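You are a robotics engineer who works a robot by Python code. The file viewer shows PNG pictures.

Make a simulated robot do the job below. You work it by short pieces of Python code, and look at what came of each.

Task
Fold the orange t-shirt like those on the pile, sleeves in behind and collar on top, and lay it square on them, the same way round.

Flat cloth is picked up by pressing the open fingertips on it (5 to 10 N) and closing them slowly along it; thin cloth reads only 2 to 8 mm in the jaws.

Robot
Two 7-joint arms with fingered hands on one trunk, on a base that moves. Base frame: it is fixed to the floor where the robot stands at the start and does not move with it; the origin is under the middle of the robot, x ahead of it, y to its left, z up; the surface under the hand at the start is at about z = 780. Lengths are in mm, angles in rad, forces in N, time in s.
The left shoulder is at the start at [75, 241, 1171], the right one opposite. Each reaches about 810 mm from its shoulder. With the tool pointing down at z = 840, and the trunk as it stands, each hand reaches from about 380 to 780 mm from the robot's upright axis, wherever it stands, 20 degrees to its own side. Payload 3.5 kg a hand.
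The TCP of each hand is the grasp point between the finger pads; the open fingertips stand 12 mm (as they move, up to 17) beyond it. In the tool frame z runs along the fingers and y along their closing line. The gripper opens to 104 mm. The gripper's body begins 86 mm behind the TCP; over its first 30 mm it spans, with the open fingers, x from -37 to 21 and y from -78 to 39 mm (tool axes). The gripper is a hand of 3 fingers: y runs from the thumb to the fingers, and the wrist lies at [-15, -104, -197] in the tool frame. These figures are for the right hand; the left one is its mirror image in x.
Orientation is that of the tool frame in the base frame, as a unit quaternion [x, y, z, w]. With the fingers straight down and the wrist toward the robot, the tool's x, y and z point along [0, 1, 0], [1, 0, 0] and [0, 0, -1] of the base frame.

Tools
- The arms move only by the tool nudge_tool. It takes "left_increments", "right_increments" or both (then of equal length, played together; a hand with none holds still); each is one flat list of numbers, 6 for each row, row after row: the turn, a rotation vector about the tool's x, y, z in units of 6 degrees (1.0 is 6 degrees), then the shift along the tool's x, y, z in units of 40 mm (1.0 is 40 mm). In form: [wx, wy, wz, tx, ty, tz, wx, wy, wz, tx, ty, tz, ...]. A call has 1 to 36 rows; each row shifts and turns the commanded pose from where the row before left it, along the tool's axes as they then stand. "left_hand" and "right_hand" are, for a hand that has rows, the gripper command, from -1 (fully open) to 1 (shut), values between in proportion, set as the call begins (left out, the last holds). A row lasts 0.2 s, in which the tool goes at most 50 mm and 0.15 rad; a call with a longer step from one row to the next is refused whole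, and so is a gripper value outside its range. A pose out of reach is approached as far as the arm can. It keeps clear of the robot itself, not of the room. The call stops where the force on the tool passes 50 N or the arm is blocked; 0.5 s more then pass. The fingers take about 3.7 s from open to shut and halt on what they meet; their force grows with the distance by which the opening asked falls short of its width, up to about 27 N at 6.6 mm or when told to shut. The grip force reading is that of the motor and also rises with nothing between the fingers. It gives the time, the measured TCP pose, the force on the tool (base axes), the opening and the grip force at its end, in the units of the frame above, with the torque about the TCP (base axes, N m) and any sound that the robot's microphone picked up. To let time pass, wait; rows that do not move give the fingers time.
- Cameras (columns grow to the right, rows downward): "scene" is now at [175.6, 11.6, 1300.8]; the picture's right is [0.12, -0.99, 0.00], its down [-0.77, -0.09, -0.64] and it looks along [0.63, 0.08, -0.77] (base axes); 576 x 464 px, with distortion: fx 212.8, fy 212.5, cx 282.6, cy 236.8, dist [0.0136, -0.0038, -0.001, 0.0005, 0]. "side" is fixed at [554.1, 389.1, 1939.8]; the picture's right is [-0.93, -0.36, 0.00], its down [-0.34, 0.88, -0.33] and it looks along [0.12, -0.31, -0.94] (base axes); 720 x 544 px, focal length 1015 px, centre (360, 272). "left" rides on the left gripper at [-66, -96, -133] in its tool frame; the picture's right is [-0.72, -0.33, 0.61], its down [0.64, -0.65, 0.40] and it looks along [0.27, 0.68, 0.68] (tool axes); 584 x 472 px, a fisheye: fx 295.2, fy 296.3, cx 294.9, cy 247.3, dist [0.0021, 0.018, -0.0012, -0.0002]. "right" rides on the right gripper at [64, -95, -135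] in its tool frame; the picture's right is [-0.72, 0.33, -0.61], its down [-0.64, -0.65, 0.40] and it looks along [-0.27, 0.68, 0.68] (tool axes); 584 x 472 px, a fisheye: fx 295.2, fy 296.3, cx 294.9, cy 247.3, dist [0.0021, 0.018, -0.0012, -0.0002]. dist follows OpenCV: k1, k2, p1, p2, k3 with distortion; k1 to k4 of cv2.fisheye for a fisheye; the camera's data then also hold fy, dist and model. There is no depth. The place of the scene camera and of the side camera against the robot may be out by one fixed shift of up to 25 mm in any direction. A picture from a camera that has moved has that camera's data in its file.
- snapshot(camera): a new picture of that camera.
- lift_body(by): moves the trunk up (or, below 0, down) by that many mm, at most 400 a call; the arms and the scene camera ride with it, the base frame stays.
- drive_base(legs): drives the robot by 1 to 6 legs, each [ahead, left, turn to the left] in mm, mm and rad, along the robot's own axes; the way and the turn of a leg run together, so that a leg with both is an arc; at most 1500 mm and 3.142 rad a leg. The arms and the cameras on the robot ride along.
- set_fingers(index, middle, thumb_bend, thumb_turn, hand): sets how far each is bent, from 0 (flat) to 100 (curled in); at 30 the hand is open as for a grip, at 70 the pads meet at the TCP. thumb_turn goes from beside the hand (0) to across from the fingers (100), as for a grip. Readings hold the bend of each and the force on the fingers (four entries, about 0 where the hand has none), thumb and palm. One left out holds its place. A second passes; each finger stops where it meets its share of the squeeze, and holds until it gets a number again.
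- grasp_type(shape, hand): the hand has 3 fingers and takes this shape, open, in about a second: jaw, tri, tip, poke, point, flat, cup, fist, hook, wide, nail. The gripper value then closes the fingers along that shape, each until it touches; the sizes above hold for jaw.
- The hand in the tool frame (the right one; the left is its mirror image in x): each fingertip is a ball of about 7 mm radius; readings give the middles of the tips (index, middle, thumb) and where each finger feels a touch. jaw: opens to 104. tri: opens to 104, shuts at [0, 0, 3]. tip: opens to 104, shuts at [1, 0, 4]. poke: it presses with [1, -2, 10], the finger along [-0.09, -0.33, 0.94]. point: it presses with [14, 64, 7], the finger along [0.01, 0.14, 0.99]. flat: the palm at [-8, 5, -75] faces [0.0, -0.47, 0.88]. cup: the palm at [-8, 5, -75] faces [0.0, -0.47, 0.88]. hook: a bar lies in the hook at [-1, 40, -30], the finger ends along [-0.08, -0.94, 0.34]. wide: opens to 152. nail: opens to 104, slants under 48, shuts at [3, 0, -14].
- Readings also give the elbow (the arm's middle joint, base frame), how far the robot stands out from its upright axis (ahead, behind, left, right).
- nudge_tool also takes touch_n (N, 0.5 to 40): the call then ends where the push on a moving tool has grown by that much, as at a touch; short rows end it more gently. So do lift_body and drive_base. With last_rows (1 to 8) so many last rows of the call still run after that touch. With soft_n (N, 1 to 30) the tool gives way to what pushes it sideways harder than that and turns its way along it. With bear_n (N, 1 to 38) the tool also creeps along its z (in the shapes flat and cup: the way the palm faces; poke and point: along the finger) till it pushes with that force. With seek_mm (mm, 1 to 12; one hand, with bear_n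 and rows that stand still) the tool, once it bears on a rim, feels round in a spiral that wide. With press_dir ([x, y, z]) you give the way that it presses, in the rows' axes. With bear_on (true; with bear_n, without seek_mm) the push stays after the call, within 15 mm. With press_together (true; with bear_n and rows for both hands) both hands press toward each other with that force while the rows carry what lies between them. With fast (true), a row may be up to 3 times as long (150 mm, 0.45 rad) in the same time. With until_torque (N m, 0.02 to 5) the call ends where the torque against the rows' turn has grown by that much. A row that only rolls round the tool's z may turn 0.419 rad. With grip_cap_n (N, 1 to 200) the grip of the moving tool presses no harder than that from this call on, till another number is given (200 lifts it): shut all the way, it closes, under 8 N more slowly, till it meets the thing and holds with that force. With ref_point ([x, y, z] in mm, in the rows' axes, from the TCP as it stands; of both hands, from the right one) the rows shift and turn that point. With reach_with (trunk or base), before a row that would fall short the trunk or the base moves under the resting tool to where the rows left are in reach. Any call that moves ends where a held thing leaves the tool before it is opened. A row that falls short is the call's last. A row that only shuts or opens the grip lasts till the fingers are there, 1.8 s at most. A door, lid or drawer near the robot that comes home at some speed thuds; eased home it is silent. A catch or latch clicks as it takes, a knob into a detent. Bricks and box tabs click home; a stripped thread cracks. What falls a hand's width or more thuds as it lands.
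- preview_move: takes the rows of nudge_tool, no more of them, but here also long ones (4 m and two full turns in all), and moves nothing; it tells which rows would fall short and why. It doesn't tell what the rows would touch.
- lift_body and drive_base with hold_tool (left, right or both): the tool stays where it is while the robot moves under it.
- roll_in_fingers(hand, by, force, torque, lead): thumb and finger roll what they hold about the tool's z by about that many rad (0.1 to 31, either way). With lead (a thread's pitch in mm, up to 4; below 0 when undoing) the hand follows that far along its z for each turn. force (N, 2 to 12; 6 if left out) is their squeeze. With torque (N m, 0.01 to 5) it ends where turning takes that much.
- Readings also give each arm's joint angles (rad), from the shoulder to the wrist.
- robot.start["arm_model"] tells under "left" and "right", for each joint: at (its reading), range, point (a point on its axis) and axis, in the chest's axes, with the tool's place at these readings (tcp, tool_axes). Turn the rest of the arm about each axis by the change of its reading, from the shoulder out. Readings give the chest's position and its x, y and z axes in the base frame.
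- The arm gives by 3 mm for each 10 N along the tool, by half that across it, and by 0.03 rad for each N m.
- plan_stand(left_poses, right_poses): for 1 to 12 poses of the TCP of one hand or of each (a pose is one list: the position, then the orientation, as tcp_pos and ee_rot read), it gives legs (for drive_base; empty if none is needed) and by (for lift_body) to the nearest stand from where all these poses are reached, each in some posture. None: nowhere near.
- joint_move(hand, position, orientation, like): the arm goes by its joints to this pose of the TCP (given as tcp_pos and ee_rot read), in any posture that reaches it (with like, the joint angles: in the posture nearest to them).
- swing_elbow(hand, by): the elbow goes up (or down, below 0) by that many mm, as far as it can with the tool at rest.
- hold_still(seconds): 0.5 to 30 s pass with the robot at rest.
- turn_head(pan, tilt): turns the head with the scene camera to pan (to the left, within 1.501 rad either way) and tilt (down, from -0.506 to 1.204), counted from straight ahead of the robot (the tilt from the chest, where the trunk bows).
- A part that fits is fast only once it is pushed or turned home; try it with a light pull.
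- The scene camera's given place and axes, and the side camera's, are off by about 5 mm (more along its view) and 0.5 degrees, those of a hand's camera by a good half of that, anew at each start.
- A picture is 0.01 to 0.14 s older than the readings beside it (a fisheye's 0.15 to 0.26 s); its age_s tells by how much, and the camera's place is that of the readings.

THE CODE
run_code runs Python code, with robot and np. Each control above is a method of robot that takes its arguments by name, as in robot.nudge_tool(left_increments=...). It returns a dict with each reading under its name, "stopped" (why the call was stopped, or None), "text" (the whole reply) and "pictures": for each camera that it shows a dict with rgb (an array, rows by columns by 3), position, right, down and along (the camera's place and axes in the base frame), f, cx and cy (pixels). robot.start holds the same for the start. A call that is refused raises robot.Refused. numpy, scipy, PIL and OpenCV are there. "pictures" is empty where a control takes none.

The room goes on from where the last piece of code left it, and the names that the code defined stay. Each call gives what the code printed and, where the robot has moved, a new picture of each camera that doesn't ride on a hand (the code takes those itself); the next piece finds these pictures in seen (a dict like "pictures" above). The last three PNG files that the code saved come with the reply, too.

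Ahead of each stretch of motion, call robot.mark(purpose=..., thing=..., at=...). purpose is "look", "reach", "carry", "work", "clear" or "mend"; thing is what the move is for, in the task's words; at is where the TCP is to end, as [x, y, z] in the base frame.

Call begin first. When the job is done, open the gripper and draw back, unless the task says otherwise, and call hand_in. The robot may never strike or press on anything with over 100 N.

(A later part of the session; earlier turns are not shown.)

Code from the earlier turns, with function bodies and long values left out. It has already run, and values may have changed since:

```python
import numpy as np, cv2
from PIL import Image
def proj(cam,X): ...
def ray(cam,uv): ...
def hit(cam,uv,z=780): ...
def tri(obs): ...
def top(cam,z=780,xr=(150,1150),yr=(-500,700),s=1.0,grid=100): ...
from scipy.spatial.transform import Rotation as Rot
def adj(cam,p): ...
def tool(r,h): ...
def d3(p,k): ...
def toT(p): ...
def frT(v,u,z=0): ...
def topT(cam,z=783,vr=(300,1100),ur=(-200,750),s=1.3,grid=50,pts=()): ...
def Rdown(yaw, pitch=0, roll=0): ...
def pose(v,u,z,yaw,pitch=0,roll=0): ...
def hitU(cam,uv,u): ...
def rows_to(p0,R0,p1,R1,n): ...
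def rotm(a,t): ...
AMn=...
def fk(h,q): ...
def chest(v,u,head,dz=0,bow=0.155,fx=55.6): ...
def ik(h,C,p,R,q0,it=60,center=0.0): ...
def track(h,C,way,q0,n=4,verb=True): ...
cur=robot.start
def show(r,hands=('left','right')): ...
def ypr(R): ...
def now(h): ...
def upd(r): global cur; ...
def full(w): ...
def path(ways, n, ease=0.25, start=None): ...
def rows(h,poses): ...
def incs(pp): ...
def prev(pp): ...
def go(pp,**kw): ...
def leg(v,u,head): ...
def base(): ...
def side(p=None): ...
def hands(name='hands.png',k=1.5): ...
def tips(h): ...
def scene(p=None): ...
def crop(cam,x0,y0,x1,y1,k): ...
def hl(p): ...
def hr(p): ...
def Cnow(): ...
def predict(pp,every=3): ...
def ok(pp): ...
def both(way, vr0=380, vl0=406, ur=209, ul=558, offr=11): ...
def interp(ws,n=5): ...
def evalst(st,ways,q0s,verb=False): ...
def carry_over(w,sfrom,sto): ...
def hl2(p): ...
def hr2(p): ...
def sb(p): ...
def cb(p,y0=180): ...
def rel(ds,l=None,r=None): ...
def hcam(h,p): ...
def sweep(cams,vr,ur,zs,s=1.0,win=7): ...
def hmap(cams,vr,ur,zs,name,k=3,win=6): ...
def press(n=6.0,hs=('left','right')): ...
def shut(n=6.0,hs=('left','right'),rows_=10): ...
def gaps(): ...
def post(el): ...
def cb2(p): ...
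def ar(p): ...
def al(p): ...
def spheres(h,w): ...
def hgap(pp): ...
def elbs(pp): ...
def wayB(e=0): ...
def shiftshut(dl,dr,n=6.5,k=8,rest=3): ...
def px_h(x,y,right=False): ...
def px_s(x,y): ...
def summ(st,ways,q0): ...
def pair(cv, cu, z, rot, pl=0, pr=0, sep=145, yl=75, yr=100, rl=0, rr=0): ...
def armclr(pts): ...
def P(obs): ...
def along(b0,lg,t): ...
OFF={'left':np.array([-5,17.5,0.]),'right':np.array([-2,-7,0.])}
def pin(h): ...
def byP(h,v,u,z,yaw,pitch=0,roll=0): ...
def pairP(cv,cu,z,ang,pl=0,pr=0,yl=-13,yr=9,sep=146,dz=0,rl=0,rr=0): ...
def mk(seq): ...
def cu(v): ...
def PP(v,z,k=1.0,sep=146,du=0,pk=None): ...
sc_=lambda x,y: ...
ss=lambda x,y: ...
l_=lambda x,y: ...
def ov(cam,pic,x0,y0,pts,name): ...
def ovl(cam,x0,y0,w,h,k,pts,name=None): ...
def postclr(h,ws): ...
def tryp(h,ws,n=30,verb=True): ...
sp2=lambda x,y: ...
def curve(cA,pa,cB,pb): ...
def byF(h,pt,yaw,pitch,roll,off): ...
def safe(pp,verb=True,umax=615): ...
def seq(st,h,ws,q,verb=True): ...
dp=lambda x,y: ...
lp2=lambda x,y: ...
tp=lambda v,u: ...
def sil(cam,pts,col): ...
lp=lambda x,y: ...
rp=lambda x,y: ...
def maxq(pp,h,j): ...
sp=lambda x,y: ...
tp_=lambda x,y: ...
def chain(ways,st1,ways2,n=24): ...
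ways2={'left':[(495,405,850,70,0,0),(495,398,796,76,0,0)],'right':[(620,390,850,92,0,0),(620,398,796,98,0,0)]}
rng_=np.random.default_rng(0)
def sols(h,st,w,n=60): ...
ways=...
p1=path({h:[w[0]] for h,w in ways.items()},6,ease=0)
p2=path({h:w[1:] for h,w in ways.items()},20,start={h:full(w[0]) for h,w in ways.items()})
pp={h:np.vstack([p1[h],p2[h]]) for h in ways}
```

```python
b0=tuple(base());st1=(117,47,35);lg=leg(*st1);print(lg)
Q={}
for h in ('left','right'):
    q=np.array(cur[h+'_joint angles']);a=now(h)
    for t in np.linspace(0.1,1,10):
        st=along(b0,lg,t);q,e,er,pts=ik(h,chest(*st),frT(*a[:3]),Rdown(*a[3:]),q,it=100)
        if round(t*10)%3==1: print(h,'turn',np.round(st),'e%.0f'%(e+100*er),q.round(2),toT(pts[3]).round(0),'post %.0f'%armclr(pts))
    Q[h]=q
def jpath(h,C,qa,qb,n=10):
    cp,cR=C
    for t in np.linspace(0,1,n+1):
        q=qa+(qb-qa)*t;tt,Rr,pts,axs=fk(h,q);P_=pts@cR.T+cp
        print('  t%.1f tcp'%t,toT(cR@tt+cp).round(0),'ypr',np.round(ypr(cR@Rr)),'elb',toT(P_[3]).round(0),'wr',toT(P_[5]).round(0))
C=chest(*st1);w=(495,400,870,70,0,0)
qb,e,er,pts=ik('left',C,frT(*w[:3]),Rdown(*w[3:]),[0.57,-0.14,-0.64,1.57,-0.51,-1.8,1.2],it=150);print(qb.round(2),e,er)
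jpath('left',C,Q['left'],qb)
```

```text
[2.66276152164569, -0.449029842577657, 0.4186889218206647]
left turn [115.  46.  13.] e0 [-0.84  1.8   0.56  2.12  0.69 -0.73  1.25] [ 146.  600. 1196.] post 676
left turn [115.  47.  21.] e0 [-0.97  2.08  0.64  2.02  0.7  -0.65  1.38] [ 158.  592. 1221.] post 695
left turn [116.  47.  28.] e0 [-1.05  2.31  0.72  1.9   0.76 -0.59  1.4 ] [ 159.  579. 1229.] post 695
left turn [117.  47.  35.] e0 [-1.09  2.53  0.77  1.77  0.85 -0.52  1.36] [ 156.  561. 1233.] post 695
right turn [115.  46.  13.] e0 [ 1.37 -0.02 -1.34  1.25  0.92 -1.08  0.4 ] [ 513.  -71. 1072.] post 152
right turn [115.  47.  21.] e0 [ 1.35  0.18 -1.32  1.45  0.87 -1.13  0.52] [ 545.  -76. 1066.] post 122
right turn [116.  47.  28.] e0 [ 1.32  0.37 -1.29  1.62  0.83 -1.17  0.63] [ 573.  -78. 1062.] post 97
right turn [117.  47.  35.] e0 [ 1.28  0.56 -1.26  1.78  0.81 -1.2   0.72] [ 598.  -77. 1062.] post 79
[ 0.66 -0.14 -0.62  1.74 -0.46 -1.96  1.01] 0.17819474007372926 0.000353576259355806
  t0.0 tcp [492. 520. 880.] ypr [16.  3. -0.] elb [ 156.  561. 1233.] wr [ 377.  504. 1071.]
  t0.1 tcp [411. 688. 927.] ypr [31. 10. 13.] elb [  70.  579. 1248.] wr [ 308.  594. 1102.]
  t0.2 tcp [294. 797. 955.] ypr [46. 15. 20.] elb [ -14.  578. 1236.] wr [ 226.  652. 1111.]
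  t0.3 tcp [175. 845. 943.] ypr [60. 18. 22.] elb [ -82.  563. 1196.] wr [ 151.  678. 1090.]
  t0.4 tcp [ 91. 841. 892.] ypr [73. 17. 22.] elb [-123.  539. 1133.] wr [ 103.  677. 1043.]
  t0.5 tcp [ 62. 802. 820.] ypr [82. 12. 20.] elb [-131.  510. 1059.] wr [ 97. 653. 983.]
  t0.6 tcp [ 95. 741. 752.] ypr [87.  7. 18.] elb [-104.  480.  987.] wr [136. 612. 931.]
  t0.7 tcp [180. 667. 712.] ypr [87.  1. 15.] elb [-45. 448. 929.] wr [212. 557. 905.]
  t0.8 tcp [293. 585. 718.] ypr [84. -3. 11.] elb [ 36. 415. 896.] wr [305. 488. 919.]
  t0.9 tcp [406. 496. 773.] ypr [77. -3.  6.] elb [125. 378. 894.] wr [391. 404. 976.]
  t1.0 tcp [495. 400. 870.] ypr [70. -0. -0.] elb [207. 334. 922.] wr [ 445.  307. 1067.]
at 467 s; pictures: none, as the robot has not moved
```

```python
def swivel(h,C,w,q,dz,steps=200,verb=True):
    cp,cR=C;q=np.array(q,float);p=frT(*w[:3]);R=Rdown(*w[3:]);out=[]
    q,e,er,pts=ik(h,C,p,R,q);z0=pts[3][2];m=AMn[h]['rng'];prevn=None
    for k in range(steps*3):
        t,Rr,P_,axs=fk(h,q);J=np.vstack([np.cross(axs,t-P_).T/300,axs.T]);n=np.linalg.svd(J)[2][-1]
        if prevn is None:
            dzz=(cR@(fk(h,q+0.01*n)[2][3]-P_[3]))[2]
            if dzz*dz<0:n=-n
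        elif n@prevn<0:n=-n
        prevn=n;q2=q+0.03*n
        if (q2<m[:,0]+.03).any() or (q2>m[:,1]-.03).any(): print('   limit');break
        q,e,er,pts=ik(h,C,p,R,q2);out.append((q.copy(),toT(pts[3]),armclr(pts)))
        if abs(pts[3][2]-z0)>=abs(dz):break
    if verb:
        for o in out[::max(1,len(out)//8)]+out[-1:]: print('   ',o[0].round(2),o[1].round(0),'post %.0f'%o[2])
    return q
print('pre-turn');qs=swivel('left',Cnow(),now('left'),cur['left_joint angles'],-270)
q=qs;a=now('left')
for t in np.linspace(0.1,1,10):
    st=along(b0,lg,t);q,e,er,pts=ik('left',chest(*st),frT(*a[:3]),Rdown(*a[3:]),q,it=100)
print('after turn',q.round(2),toT(pts[3]).round(0),e)
_=seq(st1,'left',[a,(494,460,875,45,0,0),(495,405,850,70,0,0),(495,398,796,76,0,0)],q)
print('right worst');swivel('right',chest(*st1),now('right'),Q['right'],+120);swivel('right',chest(*st1),now('right'),Q['right'],-120)
```

```text
pre-turn
   limit
    [-0.82  1.66  0.58  2.15  0.71 -0.79  1.15] [ 136.  600. 1174.] post 666
    [-0.84  1.66  0.6   2.15  0.71 -0.79  1.15] [ 135.  600. 1174.] post 666
    [-0.86  1.65  0.62  2.15  0.71 -0.79  1.14] [ 135.  600. 1173.] post 666
    [-0.88  1.65  0.64  2.15  0.71 -0.79  1.14] [ 135.  600. 1172.] post 666
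    [-0.9   1.65  0.66  2.15  0.71 -0.79  1.14] [ 134.  600. 1171.] post 666
    [-0.92  1.65  0.69  2.15  0.71 -0.8   1.13] [ 134.  600. 1171.] post 666
    [-0.94  1.65  0.71  2.15  0.71 -0.8   1.13] [ 134.  600. 1170.] post 666
    [-0.96  1.64  0.73  2.15  0.71 -0.8   1.13] [ 133.  600. 1169.] post 666
    [-0.98  1.64  0.75  2.15  0.71 -0.8   1.13] [ 133.  600. 1169.] post 666
    [-1.    1.64  0.77  2.15  0.71 -0.8   1.12] [ 133.  600. 1168.] post 666
    [-1.02  1.64  0.79  2.15  0.71 -0.8   1.12] [ 133.  600. 1168.] post 666
    [-1.04  1.64  0.82  2.15  0.71 -0.81  1.12] [ 133.  600. 1167.] post 666
    [-1.06  1.64  0.84  2.15  0.72 -0.81  1.12] [ 132.  600. 1167.] post 666
    [-1.08  1.64  0.86  2.15  0.72 -0.81  1.12] [ 132.  600. 1166.] post 666
    [-1.11  1.64  0.88  2.15  0.72 -0.81  1.11] [ 132.  600. 1166.] post 666
    [-1.11  1.64  0.88  2.15  0.72 -0.81  1.11] [ 132.  600. 1166.] post 666
after turn [-1.12  2.5   0.81  1.77  0.86 -0.55  1.32] [ 152.  564. 1226.] 0.12209640619106572
   l [492. 520. 880.  16.   3.  -0.] e0 elb [ 152.  564. 1226.] post 695 [-1.12  2.5   0.81  1.77  0.86 -0.55  1.32]
   l [494. 460. 875.  45.   0.   0.] e49 elb [ 162.  559. 1230.] post 632 [-1.12  2.54  0.93  1.98  0.86 -1.02  1.85]
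   l [495. 405. 850.  70.   0.   0.] e117 elb [ 162.  558. 1231.] post 614 [-1.12  2.54  0.96  2.1   0.96 -1.22  2.25]
   l [495. 398. 796.  76.   0.   0.] e152 elb [ 161.  559. 1228.] post 629 [-1.12  2.54  0.85  2.1   0.94 -1.14  2.38]
   l [495. 398. 796.  76.   0.   0.] e152 elb [ 161.  559. 1228.] post 629 [-1.12  2.54  0.85  2.1   0.94 -1.14  2.38]
   worst 152 maxu 564 post 614
right worst
    [ 1.29  0.56 -1.28  1.78  0.81 -1.19  0.73] [ 599.  -77. 1066.] post 78
    [ 1.36  0.58 -1.36  1.78  0.84 -1.15  0.77] [ 604.  -77. 1080.] post 75
    [ 1.42  0.58 -1.44  1.78  0.86 -1.11  0.81] [ 608.  -77. 1093.] post 72
    [ 1.48  0.59 -1.52  1.78  0.89 -1.07  0.85] [ 611.  -76. 1107.] post 71
    [ 1.54  0.59 -1.6   1.78  0.91 -1.02  0.89] [ 614.  -74. 1121.] post 71
    [ 1.6   0.59 -1.68  1.78  0.93 -0.98  0.93] [ 616.  -72. 1136.] post 72
    [ 1.67  0.58 -1.76  1.78  0.95 -0.93  0.97] [ 617.  -69. 1150.] post 74
    [ 1.73  0.57 -1.84  1.78  0.96 -0.89  1.01] [ 617.  -66. 1164.] post 77
    [ 1.79  0.55 -1.92  1.78  0.98 -0.84  1.05] [ 616.  -61. 1178.] post 81
    [ 1.82  0.54 -1.96  1.78  0.98 -0.82  1.08] [ 616.  -59. 1185.] post 84
    [ 1.26  0.55 -1.24  1.78  0.8  -1.21  0.7 ] [ 596.  -76. 1059.] post 80
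    [ 1.19  0.53 -1.14  1.78  0.76 -1.27  0.65] [ 589.  -74. 1042.] post 87
    [ 1.12  0.5  -1.05  1.78  0.73 -1.32  0.59] [ 580.  -71. 1025.] post 95
    [ 1.05  0.46 -0.95  1.78  0.68 -1.37  0.53] [ 570.  -67. 1009.] post 106
    [ 0.99  0.41 -0.86  1.78  0.64 -1.41  0.47] [558. -62. 994.] post 118
    [ 0.93  0.36 -0.77  1.78  0.59 -1.46  0.41] [546. -55. 979.] post 133
    [ 0.88  0.31 -0.69  1.78  0.53 -1.5   0.34] [532. -46. 966.] post 149
    [ 0.83  0.25 -0.61  1.78  0.48 -1.54  0.27] [517. -37. 954.] post 166
    [ 0.79  0.18 -0.53  1.78  0.42 -1.58  0.19] [501. -27. 944.] post 185
    [ 0.77  0.15 -0.5   1.78  0.39 -1.59  0.16] [495. -22. 941.] post 193
at 467 s; pictures: none, as the robot has not moved
```

```python
def jstats(h,C,qa,qb,n=20):
    cp,cR=C;T_=[];E=[];mu=-1e9
    for t in np.linspace(0,1,n+1):
        q=qa+(qb-qa)*t;tt,Rr,pts,axs=fk(h,q);P_=pts@cR.T+cp;T_.append(toT(cR@tt+cp));E.append(toT(P_[3]))
        w=np.r_[T_[-1],ypr(cR@Rr)];mu=max(mu,max(toT(c)[1]+r_ for c,r_ in spheres(h,w)))
    T_=np.array(T_);E=np.array(E);lin=T_[0]+np.linspace(0,1,n+1)[:,None]*(T_[-1]-T_[0])
    return 'dev %.0f zmin %.0f handu %.0f elbu %.0f'%(np.linalg.norm(T_-lin,axis=1).max(),T_[:,2].min(),mu,E[:,1].max())
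def family(h,C,w,q,dz):
    cp,cR=C;p=frT(*w[:3]);R=Rdown(*w[3:]);q,e,er,pts=ik(h,C,p,R,q,it=200);m=AMn[h]['rng'];out=[]
    if e>2: return []
    for sgn in (1,-1):
        qq=q.copy();prevn=None
        for k in range(150):
            t,Rr,P_,axs=fk(h,qq);J=np.vstack([np.cross(axs,t-P_).T/300,axs.T]);n=np.linalg.svd(J)[2][-1]
            if prevn is None: n=n*sgn
            elif n@prevn<0:n=-n
            prevn=n;q2=qq+0.04*n
            if (q2<m[:,0]+.05).any() or (q2>m[:,1]-.05).any():break
            qq,e,er,pts=ik(h,C,p,R,q2);out.append((qq.copy(),toT(pts[3])))
    out.sort(key=lambda o:o[0][1]);return out
qa=np.array(cur['left_joint angles'])
for w in [(492,520,885,16,3,0),(494,470,890,25,0,0),(494,440,890,35,0,0)]:
    print(w)
    F=family('left',Cnow(),w,[-0.1,0.6,0.4,2.2,0.7,-1.1,0.0],0)
    for q,e in F[::max(1,len(F)//9)]: print('  ',q.round(2),e.round(0),jstats('left',Cnow(),qa,q))
```

```text
(492, 520, 885, 16, 3, 0)
   [ 0.81 -0.34  0.97  2.16 -0.19 -1.8  -0.99] [347. 256. 949.] dev 269 zmin 880 handu 756 elbu 600
   [ 0.52 -0.08  0.67  2.16  0.1  -1.82 -0.56] [272. 316. 896.] dev 188 zmin 880 handu 705 elbu 600
   [ 0.3   0.28  0.43  2.16  0.39 -1.7  -0.12] [194. 403. 891.] dev 130 zmin 880 handu 663 elbu 600
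   [ 0.14  0.72  0.22  2.16  0.63 -1.46  0.31] [129. 501. 947.] dev 83 zmin 880 handu 627 elbu 600
   [ 0.05  1.17  0.01  2.16  0.75 -1.14  0.69] [ 108.  573. 1051.] dev 45 zmin 880 handu 595 elbu 600
   [ 0.3   1.47 -0.42  2.16  0.76 -0.92  0.97] [ 119.  596. 1131.] dev 24 zmin 880 handu 578 elbu 600
   [ 2.14  1.51 -2.35  2.16  0.73 -0.82  1.11] [ 131.  600. 1168.] dev 28 zmin 877 handu 581 elbu 600
   [ 1.9   1.52 -2.09  2.16  0.74 -0.84  1.09] [ 130.  599. 1163.] dev 28 zmin 879 handu 582 elbu 600
   [ 1.65  1.52 -1.84  2.16  0.74 -0.84  1.07] [ 128.  599. 1160.] dev 28 zmin 880 handu 581 elbu 600
   [ 1.4   1.53 -1.58  2.16  0.74 -0.85  1.06] [ 127.  599. 1157.] dev 27 zmin 880 handu 580 elbu 600
(494, 470, 890, 25, 0, 0)
   [ 0.57 -0.33  0.61  2.27 -0.26 -1.8  -0.55] [297. 241. 915.] dev 205 zmin 879 handu 698 elbu 600
   [ 0.41 -0.04  0.39  2.27 -0.03 -1.85 -0.18] [244. 316. 885.] dev 160 zmin 875 handu 667 elbu 600
   [ 0.31  0.3   0.21  2.27  0.21 -1.82  0.2 ] [197. 402. 891.] dev 127 zmin 872 handu 641 elbu 600
   [ 0.26  0.67  0.01  2.27  0.44 -1.68  0.59] [161. 492. 939.] dev 95 zmin 874 handu 617 elbu 600
   [ 0.32  1.03 -0.23  2.27  0.6  -1.49  0.92] [ 149.  557. 1016.] dev 68 zmin 878 handu 596 elbu 600
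   [ 0.58  1.26 -0.61  2.27  0.67 -1.33  1.15] [ 155.  587. 1083.] dev 51 zmin 880 handu 583 elbu 600
   [ 2.09  1.32 -2.3   2.27  0.7  -1.07  1.48] [ 184.  597. 1186.] dev 33 zmin 863 handu 574 elbu 600
   [ 0.95  1.35 -1.05  2.27  0.69 -1.24  1.26] [ 162.  595. 1118.] dev 44 zmin 878 handu 578 elbu 600
   [ 1.7   1.37 -1.86  2.27  0.7  -1.14  1.39] [ 174.  598. 1160.] dev 36 zmin 871 handu 575 elbu 600
   [ 1.35  1.38 -1.49  2.27  0.7  -1.18  1.33] [ 168.  598. 1141.] dev 39 zmin 875 handu 576 elbu 600
(494, 440, 890, 35, 0, 0)
   [ 0.45 -0.35  0.39  2.32 -0.41 -1.76 -0.26] [269. 227. 903.] dev 182 zmin 868 handu 672 elbu 600
   [ 0.35 -0.04  0.2   2.32 -0.21 -1.86  0.08] [231. 308. 880.] dev 155 zmin 862 handu 651 elbu 600
   [ 0.32  0.28  0.03  2.32  0.02 -1.89  0.44] [202. 395. 889.] dev 132 zmin 860 handu 633 elbu 600
   [ 0.34  0.62 -0.16  2.32  0.26 -1.84  0.82] [184. 480. 932.] dev 108 zmin 862 handu 615 elbu 600
   [ 0.46  0.92 -0.41  2.32  0.45 -1.72  1.13] [181. 542. 996.] dev 86 zmin 866 handu 600 elbu 600
   [ 2.18  1.1  -2.44  2.32  0.7  -1.21  1.88] [ 239.  581. 1218.] dev 82 zmin 847 handu 573 elbu 600
   [ 2.02  1.17 -2.25  2.32  0.69 -1.28  1.8 ] [ 229.  587. 1194.] dev 56 zmin 851 handu 574 elbu 600
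   [ 1.    1.21 -1.09  2.32  0.61 -1.52  1.49] [ 197.  585. 1094.] dev 60 zmin 867 handu 583 elbu 600
   [ 1.67  1.23 -1.85  2.32  0.67 -1.37  1.68] [ 215.  591. 1156.] dev 45 zmin 859 handu 577 elbu 600
   [ 1.49  1.25 -1.64  2.32  0.66 -1.41  1.63] [ 210.  591. 1140.] dev 49 zmin 862 handu 578 elbu 600
at 467 s; pictures: none, as the robot has not moved
```

```python
for w,ql in [((494,440,890,35,0,0),[0.32,0.28,0.03,2.32,0.02,-1.89,0.44]),((494,440,890,35,0,0),[0.34,0.55,-0.12,2.32,0.21,-1.85,0.74]),((494,440,880,40,3,0),[0.32,0.28,0.03,2.32,0.02,-1.89,0.44])]:
    q,e,er,pts=ik('left',Cnow(),frT(*w[:3]),Rdown(*w[3:]),ql,it=100);print(w,q.round(2),e,jstats('left',Cnow(),qa,q))
    for t in np.linspace(0.1,1,10):
        st=along(b0,lg,t);q,e,er,pts=ik('left',chest(*st),frT(*w[:3]),Rdown(*w[3:]),q,it=100)
    print(' after turn',q.round(2),toT(pts[3]).round(0),e)
    _=seq(st1,'left',[w,(495,405,850,68,0,0),(495,398,796,76,0,0),(495,398,940,72,0,0),(495,398,1075,66,0,0)],q)
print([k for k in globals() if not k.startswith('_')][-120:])
```

```text
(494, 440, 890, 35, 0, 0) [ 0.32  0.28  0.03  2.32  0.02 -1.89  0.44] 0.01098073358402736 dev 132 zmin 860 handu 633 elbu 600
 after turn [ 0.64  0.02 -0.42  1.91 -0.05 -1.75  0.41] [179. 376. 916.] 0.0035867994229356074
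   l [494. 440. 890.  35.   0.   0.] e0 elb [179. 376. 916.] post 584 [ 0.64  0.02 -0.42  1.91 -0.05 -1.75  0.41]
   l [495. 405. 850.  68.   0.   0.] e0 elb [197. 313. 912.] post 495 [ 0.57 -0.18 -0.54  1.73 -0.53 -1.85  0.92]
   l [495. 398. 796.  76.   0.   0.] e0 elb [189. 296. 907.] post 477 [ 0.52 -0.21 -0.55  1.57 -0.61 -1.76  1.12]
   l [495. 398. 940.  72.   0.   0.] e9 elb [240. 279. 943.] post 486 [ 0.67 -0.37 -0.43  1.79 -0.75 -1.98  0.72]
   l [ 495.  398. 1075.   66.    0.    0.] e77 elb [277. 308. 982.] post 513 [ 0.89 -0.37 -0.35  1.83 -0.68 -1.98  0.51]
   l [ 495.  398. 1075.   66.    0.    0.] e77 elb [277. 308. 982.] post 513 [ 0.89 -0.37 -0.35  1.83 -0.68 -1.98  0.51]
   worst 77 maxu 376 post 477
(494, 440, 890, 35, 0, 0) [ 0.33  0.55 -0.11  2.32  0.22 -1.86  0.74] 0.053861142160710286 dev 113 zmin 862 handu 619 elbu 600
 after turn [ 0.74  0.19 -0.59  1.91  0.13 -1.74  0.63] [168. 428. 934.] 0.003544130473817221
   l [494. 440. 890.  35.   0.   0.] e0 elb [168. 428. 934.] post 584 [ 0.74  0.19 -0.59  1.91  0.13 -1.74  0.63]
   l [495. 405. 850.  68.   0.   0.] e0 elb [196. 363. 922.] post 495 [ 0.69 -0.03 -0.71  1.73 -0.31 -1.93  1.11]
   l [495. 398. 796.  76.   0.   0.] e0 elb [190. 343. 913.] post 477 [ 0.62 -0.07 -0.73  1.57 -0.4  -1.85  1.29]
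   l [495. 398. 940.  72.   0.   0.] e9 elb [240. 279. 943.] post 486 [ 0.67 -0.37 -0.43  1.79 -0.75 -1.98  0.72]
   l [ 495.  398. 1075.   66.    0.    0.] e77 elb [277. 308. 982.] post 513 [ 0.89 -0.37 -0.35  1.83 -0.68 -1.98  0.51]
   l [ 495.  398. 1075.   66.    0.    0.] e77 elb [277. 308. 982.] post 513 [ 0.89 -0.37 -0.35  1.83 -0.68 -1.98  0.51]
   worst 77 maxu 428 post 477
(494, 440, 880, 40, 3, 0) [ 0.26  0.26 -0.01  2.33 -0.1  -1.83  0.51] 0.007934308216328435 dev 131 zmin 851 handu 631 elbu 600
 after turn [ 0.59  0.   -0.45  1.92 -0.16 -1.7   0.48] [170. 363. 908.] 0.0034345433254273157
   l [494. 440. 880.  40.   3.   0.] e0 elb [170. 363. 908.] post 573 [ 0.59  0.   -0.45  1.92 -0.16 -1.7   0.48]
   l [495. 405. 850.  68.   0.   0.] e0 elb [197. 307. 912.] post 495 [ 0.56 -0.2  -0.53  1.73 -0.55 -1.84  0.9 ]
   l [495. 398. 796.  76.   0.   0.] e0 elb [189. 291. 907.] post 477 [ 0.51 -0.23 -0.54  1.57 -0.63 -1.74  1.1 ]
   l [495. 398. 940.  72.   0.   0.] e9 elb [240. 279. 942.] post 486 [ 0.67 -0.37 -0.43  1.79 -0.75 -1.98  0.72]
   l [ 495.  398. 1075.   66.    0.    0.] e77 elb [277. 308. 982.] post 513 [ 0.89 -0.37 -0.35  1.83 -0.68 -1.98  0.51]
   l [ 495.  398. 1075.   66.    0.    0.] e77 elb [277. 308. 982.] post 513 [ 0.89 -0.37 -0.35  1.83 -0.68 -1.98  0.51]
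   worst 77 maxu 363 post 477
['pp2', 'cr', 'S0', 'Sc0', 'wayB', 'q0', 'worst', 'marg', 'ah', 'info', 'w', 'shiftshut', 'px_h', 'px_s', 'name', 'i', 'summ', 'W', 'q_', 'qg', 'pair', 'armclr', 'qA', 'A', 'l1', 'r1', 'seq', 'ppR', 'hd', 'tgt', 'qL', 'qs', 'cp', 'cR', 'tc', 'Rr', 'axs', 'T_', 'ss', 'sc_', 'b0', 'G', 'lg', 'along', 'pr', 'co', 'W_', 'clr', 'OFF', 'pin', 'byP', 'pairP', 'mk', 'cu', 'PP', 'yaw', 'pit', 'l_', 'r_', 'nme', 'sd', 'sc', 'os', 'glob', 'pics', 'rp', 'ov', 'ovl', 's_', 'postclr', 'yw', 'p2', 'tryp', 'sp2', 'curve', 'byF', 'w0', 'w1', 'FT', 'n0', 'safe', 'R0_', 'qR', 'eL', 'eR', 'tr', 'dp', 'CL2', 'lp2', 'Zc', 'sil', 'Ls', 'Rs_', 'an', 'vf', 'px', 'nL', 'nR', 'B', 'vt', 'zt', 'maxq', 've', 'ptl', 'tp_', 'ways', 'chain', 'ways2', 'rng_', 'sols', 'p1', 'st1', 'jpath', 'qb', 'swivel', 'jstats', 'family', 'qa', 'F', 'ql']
at 467 s; pictures: none, as the robot has not moved
```

```python
print(OFF)
OFF={'left':np.array([2.,-4.,0.]),'right':np.array([-2.,-6.,0.])}
st2=(180,235,-12);SEP=128
def simC(qL,qR,lift,verb=True):
    for h,q,i in (('left',qL,0),('right',qR,1)):
        o=seq(st1,h,[l[i] for l in lift],q,verb=verb);q=o[-1][1]
        lay=[PP(600,1070,0,SEP),PP(592,1036,.3,SEP),PP(640,1016,.6,SEP),PP(690,975,1,SEP),PP(775,902,1,SEP),PP(830,862,1,SEP)]
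        o2=seq(st2,h,[carry_over(lift[-1][i],st1,st2)]+[l[i] for l in lay],q,verb=verb)
        if not verb: print(h,'lift worst %.0f lay worst %.0f'%(max(x[2] for x in o),max(x[2] for x in o2)))
lift=[pairP(557,398,796,90,0,0,-14,8,SEP),pairP(557,398,900,90,4,0,-14,8,SEP),pairP(557,390,1000,86,12,0,-14,8,SEP),pairP(550,320,1060,66,10,0,-12,8,SEP),pairP(538,229,1072,44.4,0,0,-10,7,SEP)]
qR=[1.15,0.08,-0.96,0.85,1.14,-0.99,-0.61]
simC([0.52,-0.21,-0.55,1.57,-0.61,-1.76,1.12],qR,lift)
```

```text
{'left': array([-5. , 17.5,  0. ]), 'right': array([-2., -7.,  0.])}
   l [499. 401. 796.  76.   0.   0.] e0 elb [192. 298. 909.] post 479 [ 0.53 -0.21 -0.55  1.55 -0.6  -1.75  1.12]
   l [499. 401. 900.  76.   4.   0.] e0 elb [225. 301. 931.] post 468 [ 0.66 -0.27 -0.56  1.72 -0.7  -1.98  0.95]
   l [ 499.  397. 1001.   72.   12.    0.] e14 elb [250. 283. 952.] post 459 [ 0.72 -0.37 -0.55  1.85 -0.9  -1.98  0.68]
   l [ 498.  347. 1061.   54.   10.    0.] e45 elb [255. 285. 957.] post 468 [ 0.75 -0.37 -0.6   2.02 -0.71 -1.98  0.48]
   l [ 500.  273. 1072.   34.    0.    0.] e81 elb [262. 289. 964.] post 454 [ 0.79 -0.37 -0.63  1.97 -0.34 -1.98  0.46]
   l [ 500.  273. 1072.   34.    0.    0.] e81 elb [262. 289. 964.] post 454 [ 0.79 -0.37 -0.63  1.97 -0.34 -1.98  0.46]
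   worst 81 maxu 303 post 454
   l [ 606.  109. 1072.  -13.    0.    0.] e81 elb [456. 294. 964.] post 322 [ 0.79 -0.37 -0.63  1.97 -0.34 -1.98  0.46]
   l [ 606.  109. 1070.  -13.    0.    0.] e80 elb [455. 294. 963.] post 322 [ 0.79 -0.37 -0.63  1.98 -0.34 -1.98  0.46]
   l [ 598.  109. 1036.  -13.   -2.   -2.] e64 elb [432. 299. 945.] post 331 [ 0.68 -0.37 -0.65  2.02 -0.37 -1.98  0.46]
   l [ 646.  107. 1016.  -13.   -3.   -4.] e34 elb [464. 295. 969.] post 304 [ 0.82 -0.37 -0.52  1.84 -0.25 -1.98  0.47]
   l [696. 105. 975. -14.  -5.  -6.] e0 elb [479. 298. 979.] post 297 [ 0.88 -0.36 -0.41  1.67 -0.18 -1.92  0.45]
   l [781. 101. 902. -14.  -5.  -6.] e0 elb [502. 313. 991.] post 291 [ 0.95 -0.3  -0.32  1.25 -0.11 -1.54  0.43]
   l [836.  99. 862. -14.  -5.  -6.] e0 elb [ 531.  311. 1031.] post 289 [ 1.12 -0.29 -0.26  0.8  -0.06 -1.24  0.42]
   l [836.  99. 862. -14.  -5.  -6.] e0 elb [ 531.  311. 1031.] post 289 [ 1.12 -0.29 -0.26  0.8  -0.06 -1.24  0.42]
   worst 81 maxu 313 post 289
   r [621. 404. 796.  98.   0.   0.] e0 elb [ 529.   52. 1024.] post 223 [ 1.17  0.05 -0.96  0.79  1.15 -0.99 -0.64]
   r [621. 404. 900.  98.   0.   0.] e0 elb [ 555.   42. 1058.] post 201 [ 1.29  0.12 -0.94  1.03  1.15 -1.19 -0.44]
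   r [ 621.  391. 1000.   94.    0.    0.] e0 elb [ 574.   36. 1098.] post 187 [ 1.42  0.18 -0.89  1.19  1.16 -1.36 -0.23]
   r [ 611.  299. 1060.   74.    0.    0.] e0 elb [ 603.  -37. 1101.] post 109 [ 1.41  0.43 -0.83  1.73  1.08 -1.59  0.34]
   r [ 587.  187. 1072.   51.    0.    0.] e0 elb [ 611. -112. 1098.] post 46 [ 1.34  0.67 -0.73  2.21  1.06 -1.87  0.87]
   r [ 587.  187. 1072.   51.    0.    0.] e0 elb [ 611. -112. 1098.] post 46 [ 1.34  0.67 -0.73  2.21  1.06 -1.87  0.87]
   worst 0 maxu 52 post 46
   r [ 603.  -13. 1072.    4.    0.    0.] e0 elb [ 401. -234. 1098.] post 179 [ 1.34  0.67 -0.73  2.21  1.06 -1.87  0.87]
   r [ 603.  -13. 1070.    4.    0.    0.] e0 elb [ 400. -235. 1097.] post 179 [ 1.34  0.67 -0.73  2.21  1.06 -1.86  0.87]
   r [ 595.  -13. 1036.    4.   -3.   -2.] e0 elb [ 393. -236. 1083.] post 182 [ 1.28  0.69 -0.78  2.24  1.01 -1.86  0.87]
   r [ 643.  -15. 1015.    4.   -5.   -4.] e0 elb [ 412. -217. 1082.] post 141 [ 1.3   0.61 -0.87  2.02  0.94 -1.79  0.75]
   r [693. -18. 974.   4.  -9.  -6.] e0 elb [ 431. -192. 1076.] post 107 [ 1.31  0.51 -0.96  1.75  0.85 -1.69  0.62]
   r [778. -21. 901.   4.  -9.  -6.] e0 elb [ 458. -143. 1066.] post 78 [ 1.31  0.32 -1.03  1.25  0.76 -1.39  0.42]
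   r [833. -24. 861.   4.  -9.  -6.] e0 elb [ 486.  -80. 1082.] post 87 [ 1.38  0.1  -1.04  0.69  0.78 -1.14  0.21]
   r [833. -24. 861.   4.  -9.  -6.] e0 elb [ 486.  -80. 1082.] post 87 [ 1.38  0.1  -1.04  0.69  0.78 -1.14  0.21]
   worst 0 maxu -80 post 77
at 467 s; pictures: none, as the robot has not moved
```

```python
def wholeL(w,ql,st1,verb=True):
    lg=leg(*st1)
    q,e,er,pts=ik('left',Cnow(),frT(*w[:3]),Rdown(*w[3:]),ql,it=100);print(w,q.round(2),e.round(1),jstats('left',Cnow(),qa,q))
    for t in np.linspace(0.1,1,10):
        st=along(b0,lg,t);q,e,er,pts=ik('left',chest(*st),frT(*w[:3]),Rdown(*w[3:]),q,it=100)
    print(' after turn',q.round(2),toT(pts[3]).round(0),e.round(1))
    o=seq(st1,'left',[w,(495,405,850,68,0,0),(495,398,796,76,0,0)],q,verb);return o[-1][1]
qL=wholeL((494,450,885,33,0,0),[1.49,1.25,-1.64,2.32,0.66,-1.41,1.63],st1)
lift=[pairP(557,398,796,90,0,0,-14,8,SEP),pairP(557,398,900,90,0,0,-14,8,SEP),pairP(556,390,1000,86,0,0,-14,8,SEP),pairP(545,340,1060,70,0,0,-12,8,SEP),pairP(530,280,1072,54,0,0,-10,7,SEP)]
simC(qL,qR,lift)
```

```text
(494, 450, 885, 33, 0, 0) [ 1.48  1.28 -1.65  2.3   0.65 -1.34  1.57] 0.0 dev 47 zmin 862 handu 578 elbu 600
 after turn [ 1.53  0.61 -1.63  1.89  0.73 -1.3   1.39] [ 166.  558. 1119.] 0.0
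   l [494. 450. 885.  33.   0.   0.] e0 elb [ 166.  558. 1119.] post 597 [ 1.53  0.61 -1.63  1.89  0.73 -1.3   1.39]
   l [495. 405. 850.  68.   0.   0.] e0 elb [ 235.  500. 1078.] post 495 [ 1.41  0.3  -1.61  1.73  0.67 -1.77  1.98]
   l [495. 398. 796.  76.   0.   0.] e0 elb [ 244.  476. 1048.] post 477 [ 1.31  0.22 -1.64  1.57  0.61 -1.76  2.11]
   l [495. 398. 796.  76.   0.   0.] e0 elb [ 244.  476. 1048.] post 477 [ 1.31  0.22 -1.64  1.57  0.61 -1.76  2.11]
   worst 0 maxu 558 post 477
   l [499. 401. 796.  76.   0.   0.] e0 elb [ 245.  475. 1049.] post 479 [ 1.31  0.22 -1.64  1.55  0.61 -1.74  2.09]
   l [499. 401. 900.  76.   0.   0.] e0 elb [ 252.  492. 1097.] post 479 [ 1.47  0.25 -1.51  1.71  0.76 -1.94  2.05]
   l [ 498.  397. 1000.   72.    0.    0.] e0 elb [ 255.  501. 1173.] post 481 [ 1.73  0.27 -1.49  1.77  1.01 -1.98  2.  ]
   l [ 491.  363. 1060.   58.    0.    0.] e0 elb [ 254.  500. 1207.] post 476 [ 1.83  0.27 -1.4   1.86  1.1  -1.97  1.84]
   l [ 485.  317. 1072.   44.    0.    0.] e0 elb [ 260.  492. 1215.] post 465 [ 1.85  0.23 -1.36  1.95  1.13 -1.91  1.74]
   l [ 485.  317. 1072.   44.    0.    0.] e0 elb [ 260.  492. 1215.] post 465 [ 1.85  0.23 -1.36  1.95  1.13 -1.91  1.74]
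   worst 0 maxu 501 post 465
   l [ 629.  150. 1072.   -3.    0.    0.] e0 elb [ 603.  434. 1215.] post 331 [ 1.85  0.23 -1.36  1.95  1.13 -1.91  1.74]
   l [ 606.  109. 1070.  -13.    0.    0.] e0 elb [ 600.  406. 1215.] post 316 [ 1.85  0.14 -1.36  1.91  1.11 -1.84  1.65]
   l [ 598.  109. 1036.  -13.   -2.   -2.] e0 elb [ 603.  412. 1193.] post 322 [ 1.78  0.16 -1.4   1.97  1.07 -1.8   1.7 ]
   l [ 646.  107. 1016.  -13.   -3.   -4.] e0 elb [ 606.  429. 1177.] post 304 [ 1.73  0.22 -1.43  1.84  1.02 -1.66  1.56]
   l [696. 105. 975. -14.  -5.  -6.] e0 elb [ 606.  438. 1151.] post 297 [ 1.65  0.25 -1.46  1.67  0.97 -1.48  1.42]
   l [781. 101. 902. -14.  -5.  -6.] e0 elb [ 599.  415. 1118.] post 291 [ 1.54  0.17 -1.51  1.25  0.93 -1.2   1.18]
   l [836.  99. 862. -14.  -5.  -6.] e0 elb [ 587.  370. 1103.] post 289 [ 1.49  0.02 -1.5   0.8   0.99 -1.01  0.93]
   l [836.  99. 862. -14.  -5.  -6.] e0 elb [ 587.  370. 1103.] post 289 [ 1.49  0.02 -1.5   0.8   0.99 -1.01  0.93]
   worst 0 maxu 438 post 289
   r [621. 404. 796.  98.   0.   0.] e0 elb [ 529.   52. 1024.] post 223 [ 1.17  0.05 -0.96  0.79  1.15 -0.99 -0.64]
   r [621. 404. 900.  98.   0.   0.] e0 elb [ 555.   42. 1058.] post 201 [ 1.29  0.12 -0.94  1.03  1.15 -1.19 -0.44]
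   r [ 620.  391. 1000.   94.    0.    0.] e0 elb [ 574.   36. 1098.] post 187 [ 1.42  0.18 -0.89  1.19  1.16 -1.36 -0.23]
   r [ 607.  323. 1060.   78.    0.    0.] e0 elb [ 598.  -17. 1105.] post 129 [ 1.43  0.37 -0.85  1.63  1.09 -1.56  0.26]
   r [ 585.  247. 1072.   61.    0.    0.] e0 elb [ 608.  -66. 1100.] post 81 [ 1.39  0.53 -0.8   2.02  1.03 -1.77  0.69]
   r [ 585.  247. 1072.   61.    0.    0.] e0 elb [ 608.  -66. 1100.] post 81 [ 1.39  0.53 -0.8   2.02  1.03 -1.77  0.69]
   worst 0 maxu 52 post 81
   r [ 646.   29. 1072.   14.    0.    0.] e0 elb [ 432. -202. 1100.] post 152 [ 1.39  0.53 -0.8   2.02  1.03 -1.77  0.69]
   r [ 603.  -13. 1070.    4.    0.    0.] e0 elb [ 400. -234. 1096.] post 179 [ 1.33  0.67 -0.73  2.21  1.06 -1.87  0.86]
   r [ 595.  -13. 1036.    4.   -3.   -2.] e0 elb [ 393. -235. 1082.] post 182 [ 1.27  0.68 -0.78  2.24  1.01 -1.86  0.87]
   r [ 643.  -15. 1015.    4.   -5.   -4.] e0 elb [ 412. -217. 1081.] post 141 [ 1.3   0.6  -0.86  2.02  0.93 -1.79  0.75]
   r [693. -18. 974.   4.  -9.  -6.] e0 elb [ 431. -192. 1075.] post 107 [ 1.31  0.5  -0.96  1.75  0.85 -1.69  0.62]
   r [778. -21. 901.   4.  -9.  -6.] e0 elb [ 458. -143. 1065.] post 78 [ 1.31  0.32 -1.03  1.25  0.76 -1.39  0.42]
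   r [833. -24. 861.   4.  -9.  -6.] e0 elb [ 486.  -80. 1081.] post 87 [ 1.38  0.1  -1.04  0.69  0.77 -1.14  0.21]
   r [833. -24. 861.   4.  -9.  -6.] e0 elb [ 486.  -80. 1081.] post 87 [ 1.38  0.1  -1.04  0.69  0.77 -1.14  0.21]
   worst 0 maxu -80 post 77
at 467 s; pictures: none, as the robot has not moved
```

```python
def worstpost(st,w):
    C=chest(*st);q,e,er,pts=ik('right',C,frT(*w[:3]),Rdown(*w[3:]),Q['right'],it=150)
    s_,el,wr=pts[1],pts[3],pts[5];ax=(wr-s_)/np.linalg.norm(wr-s_);m=1e9
    for a in np.linspace(-1,1,41):
        P_=pts.copy();P_[3]=s_+Rot.from_rotvec(ax*a).apply(el-s_);m=min(m,armclr(P_))
    return round(armclr(pts)),round(m)
for st in [(117,47,35),(105,47,35),(105,60,33),(112,55,31),(117,60,30),(115,70,30)]:
    qL=wholeL((494,450,885,33,0,0),[1.49,1.25,-1.64,2.32,0.66,-1.41,1.63],st,False)
    o=seq(st,'right',[now('right'),(620,390,850,92,0,0),(622,400,796,98,0,0)],Q['right'],False)
    ol=seq(st,'left',[l[0] for l in lift],qL,False)
    print(st,'post',worstpost(st,now('right')),'right end',o[-1][1].round(2),round(o[-1][2]),'left',qL.round(2),'lift err',round(max(x[2] for x in ol)))
```

```text
(494, 450, 885, 33, 0, 0) [ 1.48  1.28 -1.65  2.3   0.65 -1.34  1.57] 0.0 dev 47 zmin 862 handu 578 elbu 600
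 after turn [ 1.53  0.61 -1.63  1.89  0.73 -1.3   1.39] [ 166.  558. 1119.] 0.0
(117, 47, 35) post (79, 71) right end [ 1.27  0.12 -1.27  0.82  1.42 -0.86 -0.58] 0 left [ 1.31  0.22 -1.64  1.57  0.61 -1.76  2.11] lift err 0
(494, 450, 885, 33, 0, 0) [ 1.48  1.28 -1.65  2.3   0.65 -1.34  1.57] 0.0 dev 47 zmin 862 handu 578 elbu 600
 after turn [ 1.54  0.58 -1.63  1.84  0.74 -1.28  1.37] [ 163.  554. 1119.] 0.0
(105, 47, 35) post (86, 77) right end [ 1.28  0.09 -1.24  0.73  1.45 -0.87 -0.66] 0 left [ 1.32  0.19 -1.64  1.51  0.62 -1.73  2.09] lift err 0
(494, 450, 885, 33, 0, 0) [ 1.48  1.28 -1.65  2.3   0.65 -1.34  1.57] 0.0 dev 47 zmin 862 handu 578 elbu 600
 after turn [ 1.53  0.61 -1.63  1.9   0.72 -1.32  1.42] [ 173.  568. 1118.] 0.0
(105, 60, 33) post (90, 80) right end [ 1.28  0.08 -1.25  0.74  1.46 -0.88 -0.67] 0 left [ 1.31  0.21 -1.64  1.55  0.62 -1.77  2.13] lift err 0
(494, 450, 885, 33, 0, 0) [ 1.48  1.28 -1.65  2.3   0.65 -1.34  1.57] 0.0 dev 47 zmin 862 handu 578 elbu 600
 after turn [ 1.53  0.69 -1.63  1.96  0.71 -1.33  1.44] [ 176.  572. 1120.] 0.0
(112, 55, 31) post (90, 80) right end [ 1.29 -0.02 -1.24  0.64  1.46 -0.88 -0.72] 0 left [ 1.3   0.29 -1.64  1.63  0.62 -1.79  2.16] lift err 0
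(494, 450, 885, 33, 0, 0) [ 1.48  1.28 -1.65  2.3   0.65 -1.34  1.57] 0.0 dev 47 zmin 862 handu 578 elbu 600
 after turn [ 1.52  0.72 -1.63  2.    0.7  -1.35  1.46] [ 182.  580. 1120.] 0.0
(117, 60, 30) post (89, 78) right end [ 1.28 -0.02 -1.26  0.68  1.45 -0.88 -0.7 ] 0 left [ 1.29  0.31 -1.64  1.67  0.62 -1.81  2.19] lift err 0
(494, 450, 885, 33, 0, 0) [ 1.48  1.28 -1.65  2.3   0.65 -1.34  1.57] 0.0 dev 47 zmin 862 handu 578 elbu 600
 after turn [ 1.52  0.69 -1.63  2.01  0.7  -1.37  1.49] [ 187.  586. 1118.] 0.0
(115, 70, 30) post (90, 79) right end [ 1.28  0.04 -1.27  0.75  1.45 -0.88 -0.66] 0 left [ 1.29  0.28 -1.63  1.66  0.62 -1.83  2.2 ] lift err 0
at 467 s; pictures: none, as the robot has not moved
```

```python
w=(494,450,885,33,0,0)
ql,e,er,pts=ik('left',Cnow(),frT(*w[:3]),Rdown(*w[3:]),[1.48,1.28,-1.65,2.3,0.65,-1.34,1.57],it=100)
robot.mark(purpose='reach',thing='orange t-shirt',at=[float(x) for x in frT(495,398,796)])
r=upd(robot.joint_move(hand='left',position=[float(x) for x in frT(*w[:3])],orientation=[float(x) for x in Rot.from_matrix(Rdown(*w[3:])).as_quat()],like=[float(x) for x in ql]))
show(r);print(r['text'][:400])
```

```text
t 471.2 stopped None
  left [493.3 449.5 885.3] ypr [33.2 -0.1  0.1] F [-0.2, 0.4, -0.5] w 50.0 gf 0.0 elb [ 198.  593. 1135.] q [ 1.42  1.28 -1.57  2.31  0.65 -1.36  1.56]
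  right [609.9 299.9 892.2] ypr [62.  -0.3  0. ] F [-0.5, 0.8, 0.6] w 50.0 gf 0.0 elb [ 502.  -69. 1074.] q [ 1.38 -0.09 -1.34  1.19  0.93 -1.06  0.37]
clock: 471.2
left_tcp_pos: [636.2, 201.6, 885.3]
left_ee_rot: [0.653, 0.757, 0.0, -0.001]
left_wrist_force: [-0.2, 0.4, -0.5]
left_moment: [-0.06, -0.06, -0.02]
left_width: 50.0
left_finger_force: 0.0
left_shape: jaw
left_bend: [51.0, 51.0, 50.0, 100.0]
left_finger forces: [0.0, 0.0, 0.0, 0.0, 0.0, 0.0]
left_fingertips: [[-5.8, 31.6, 4.0], [10.4, 32.3, 3.6], [0.1, -32.9, 3.2]]
left_joint angles: [
at 471 s; pictures: scene, side
```

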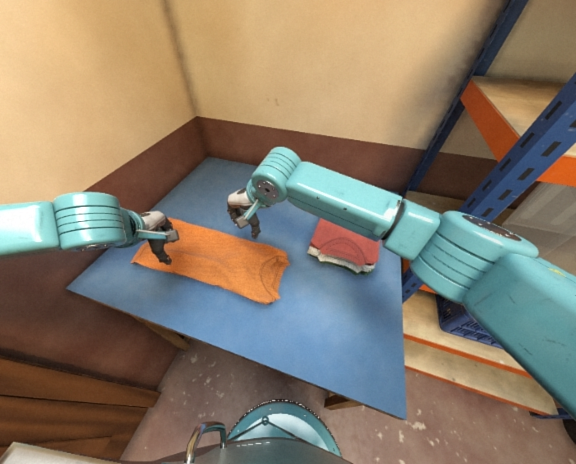

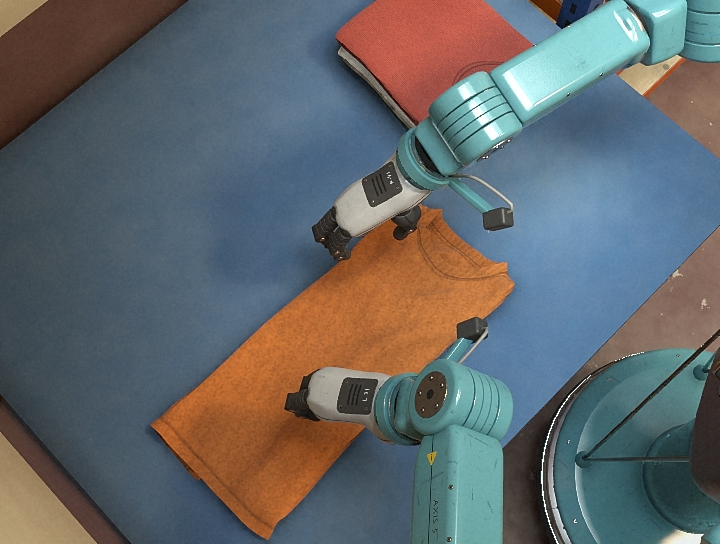

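```python
st1=(114,62,32);b0=tuple(base());lg=leg(*st1);print(lg);good=True
for h in ('left','right'):
    q=np.array(cur[h+'_joint angles']);a=now(h);mu=0;pc=1e9;we=0
    for t in np.linspace(0.1,1,10):
        st=along(b0,lg,t);q,e,er,pts=ik(h,chest(*st),frT(*a[:3]),Rdown(*a[3:]),q,it=100);mu=max(mu,toT(pts[3])[1]);pc=min(pc,armclr(pts));we=max(we,e)
    print(h,mu,pc,we);good&=bool(mu<615 and pc>75 and we<2)
if good:
    r=upd(robot.drive_base(legs=[lg],hold_tool='both'));show(r);print(base())
    a,b=hands()
```

```text
[5.291513864029006, 14.755789199092403, 0.36632904426083485]
left 593.0013357561837 596.1986875994829 0.0035779887143288385
right 0 86.22437578323687 0.0062968210328514535
t 474.8 stopped None
  left [493.5 449.8 885.3] ypr [33.  -0.1  0.2] F [-0.2, 0.2, -0.5] w 50.0 gf 0.0 elb [ 176.  575. 1104.] q [ 1.46  0.66 -1.55  1.96  0.69 -1.39  1.4 ]
  right [610.1 300.  891.6] ypr [62. -0.  0.] F [-0.9, 0.7, 0.4] w 50.0 gf 0.0 elb [ 586.  -78. 1059.] q [ 1.28  0.52 -1.26  1.76  0.81 -1.2   0.68]
[117.9  61.7  31.9]
at 475 s; pictures: scene, side, hands.png
```

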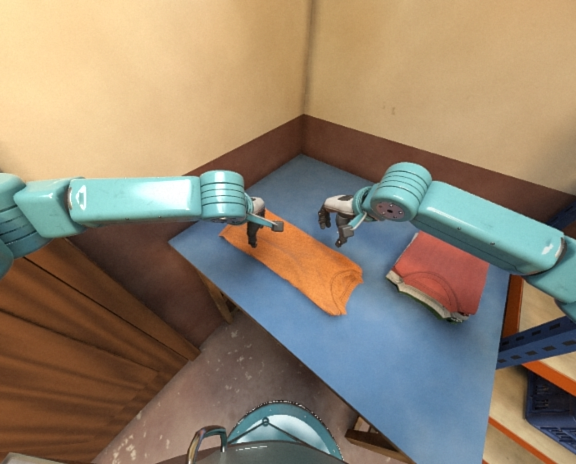

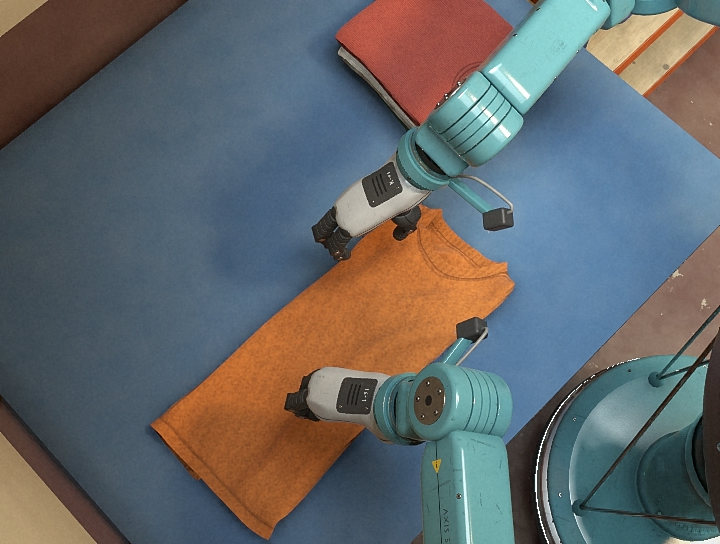

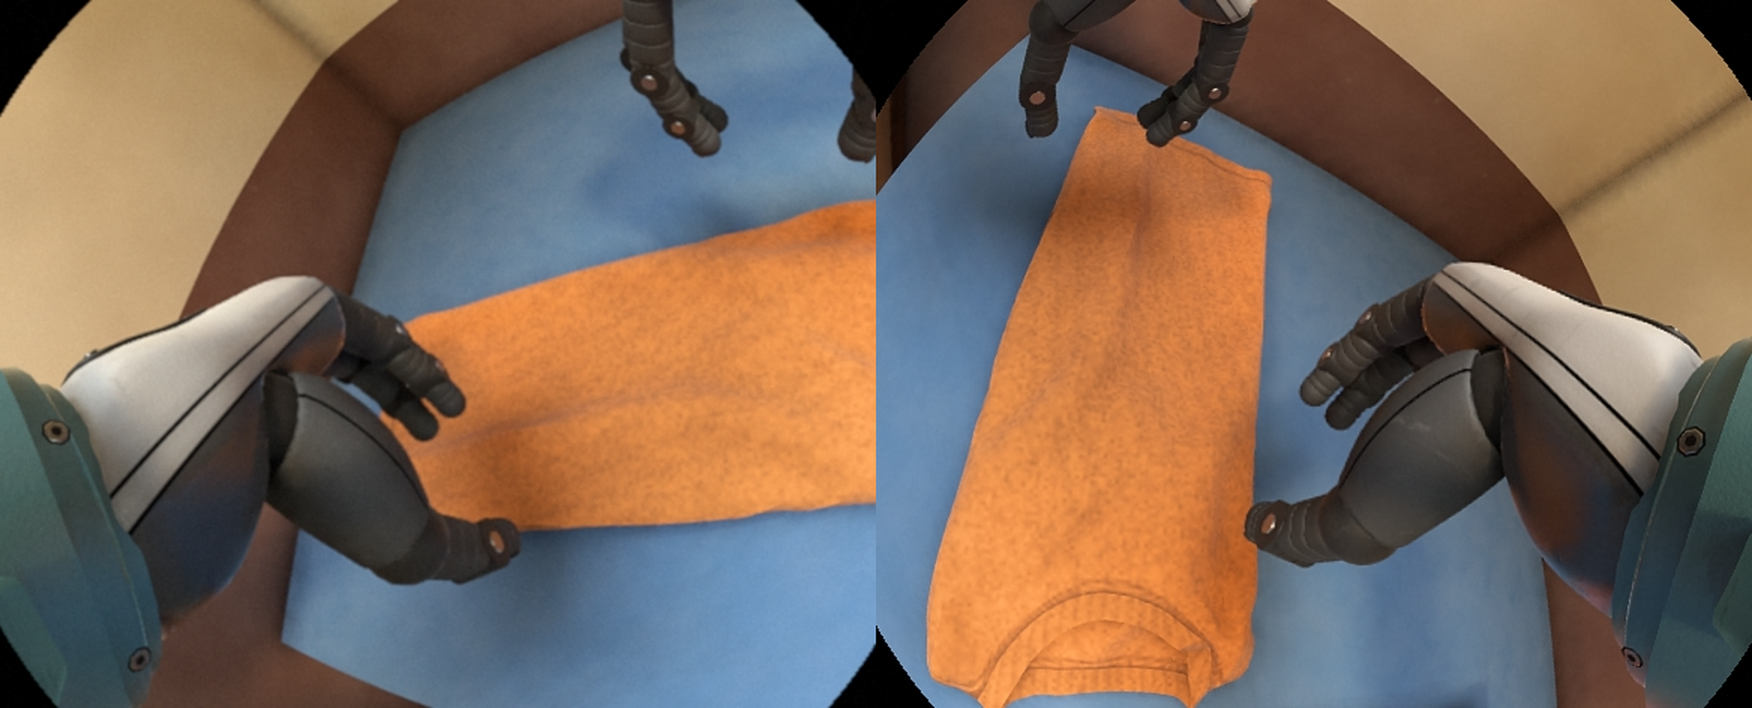

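```python
cl,cr_,s=hcam('left',a),hcam('right',b),side()
ims=[topT(c,788,(430,690),(140,640),2.2,grid=20) for c in (cl,cr_,s)]
Image.fromarray(np.vstack(ims)).save('m.png')
```

```text
at 475 s; pictures: m.png
```

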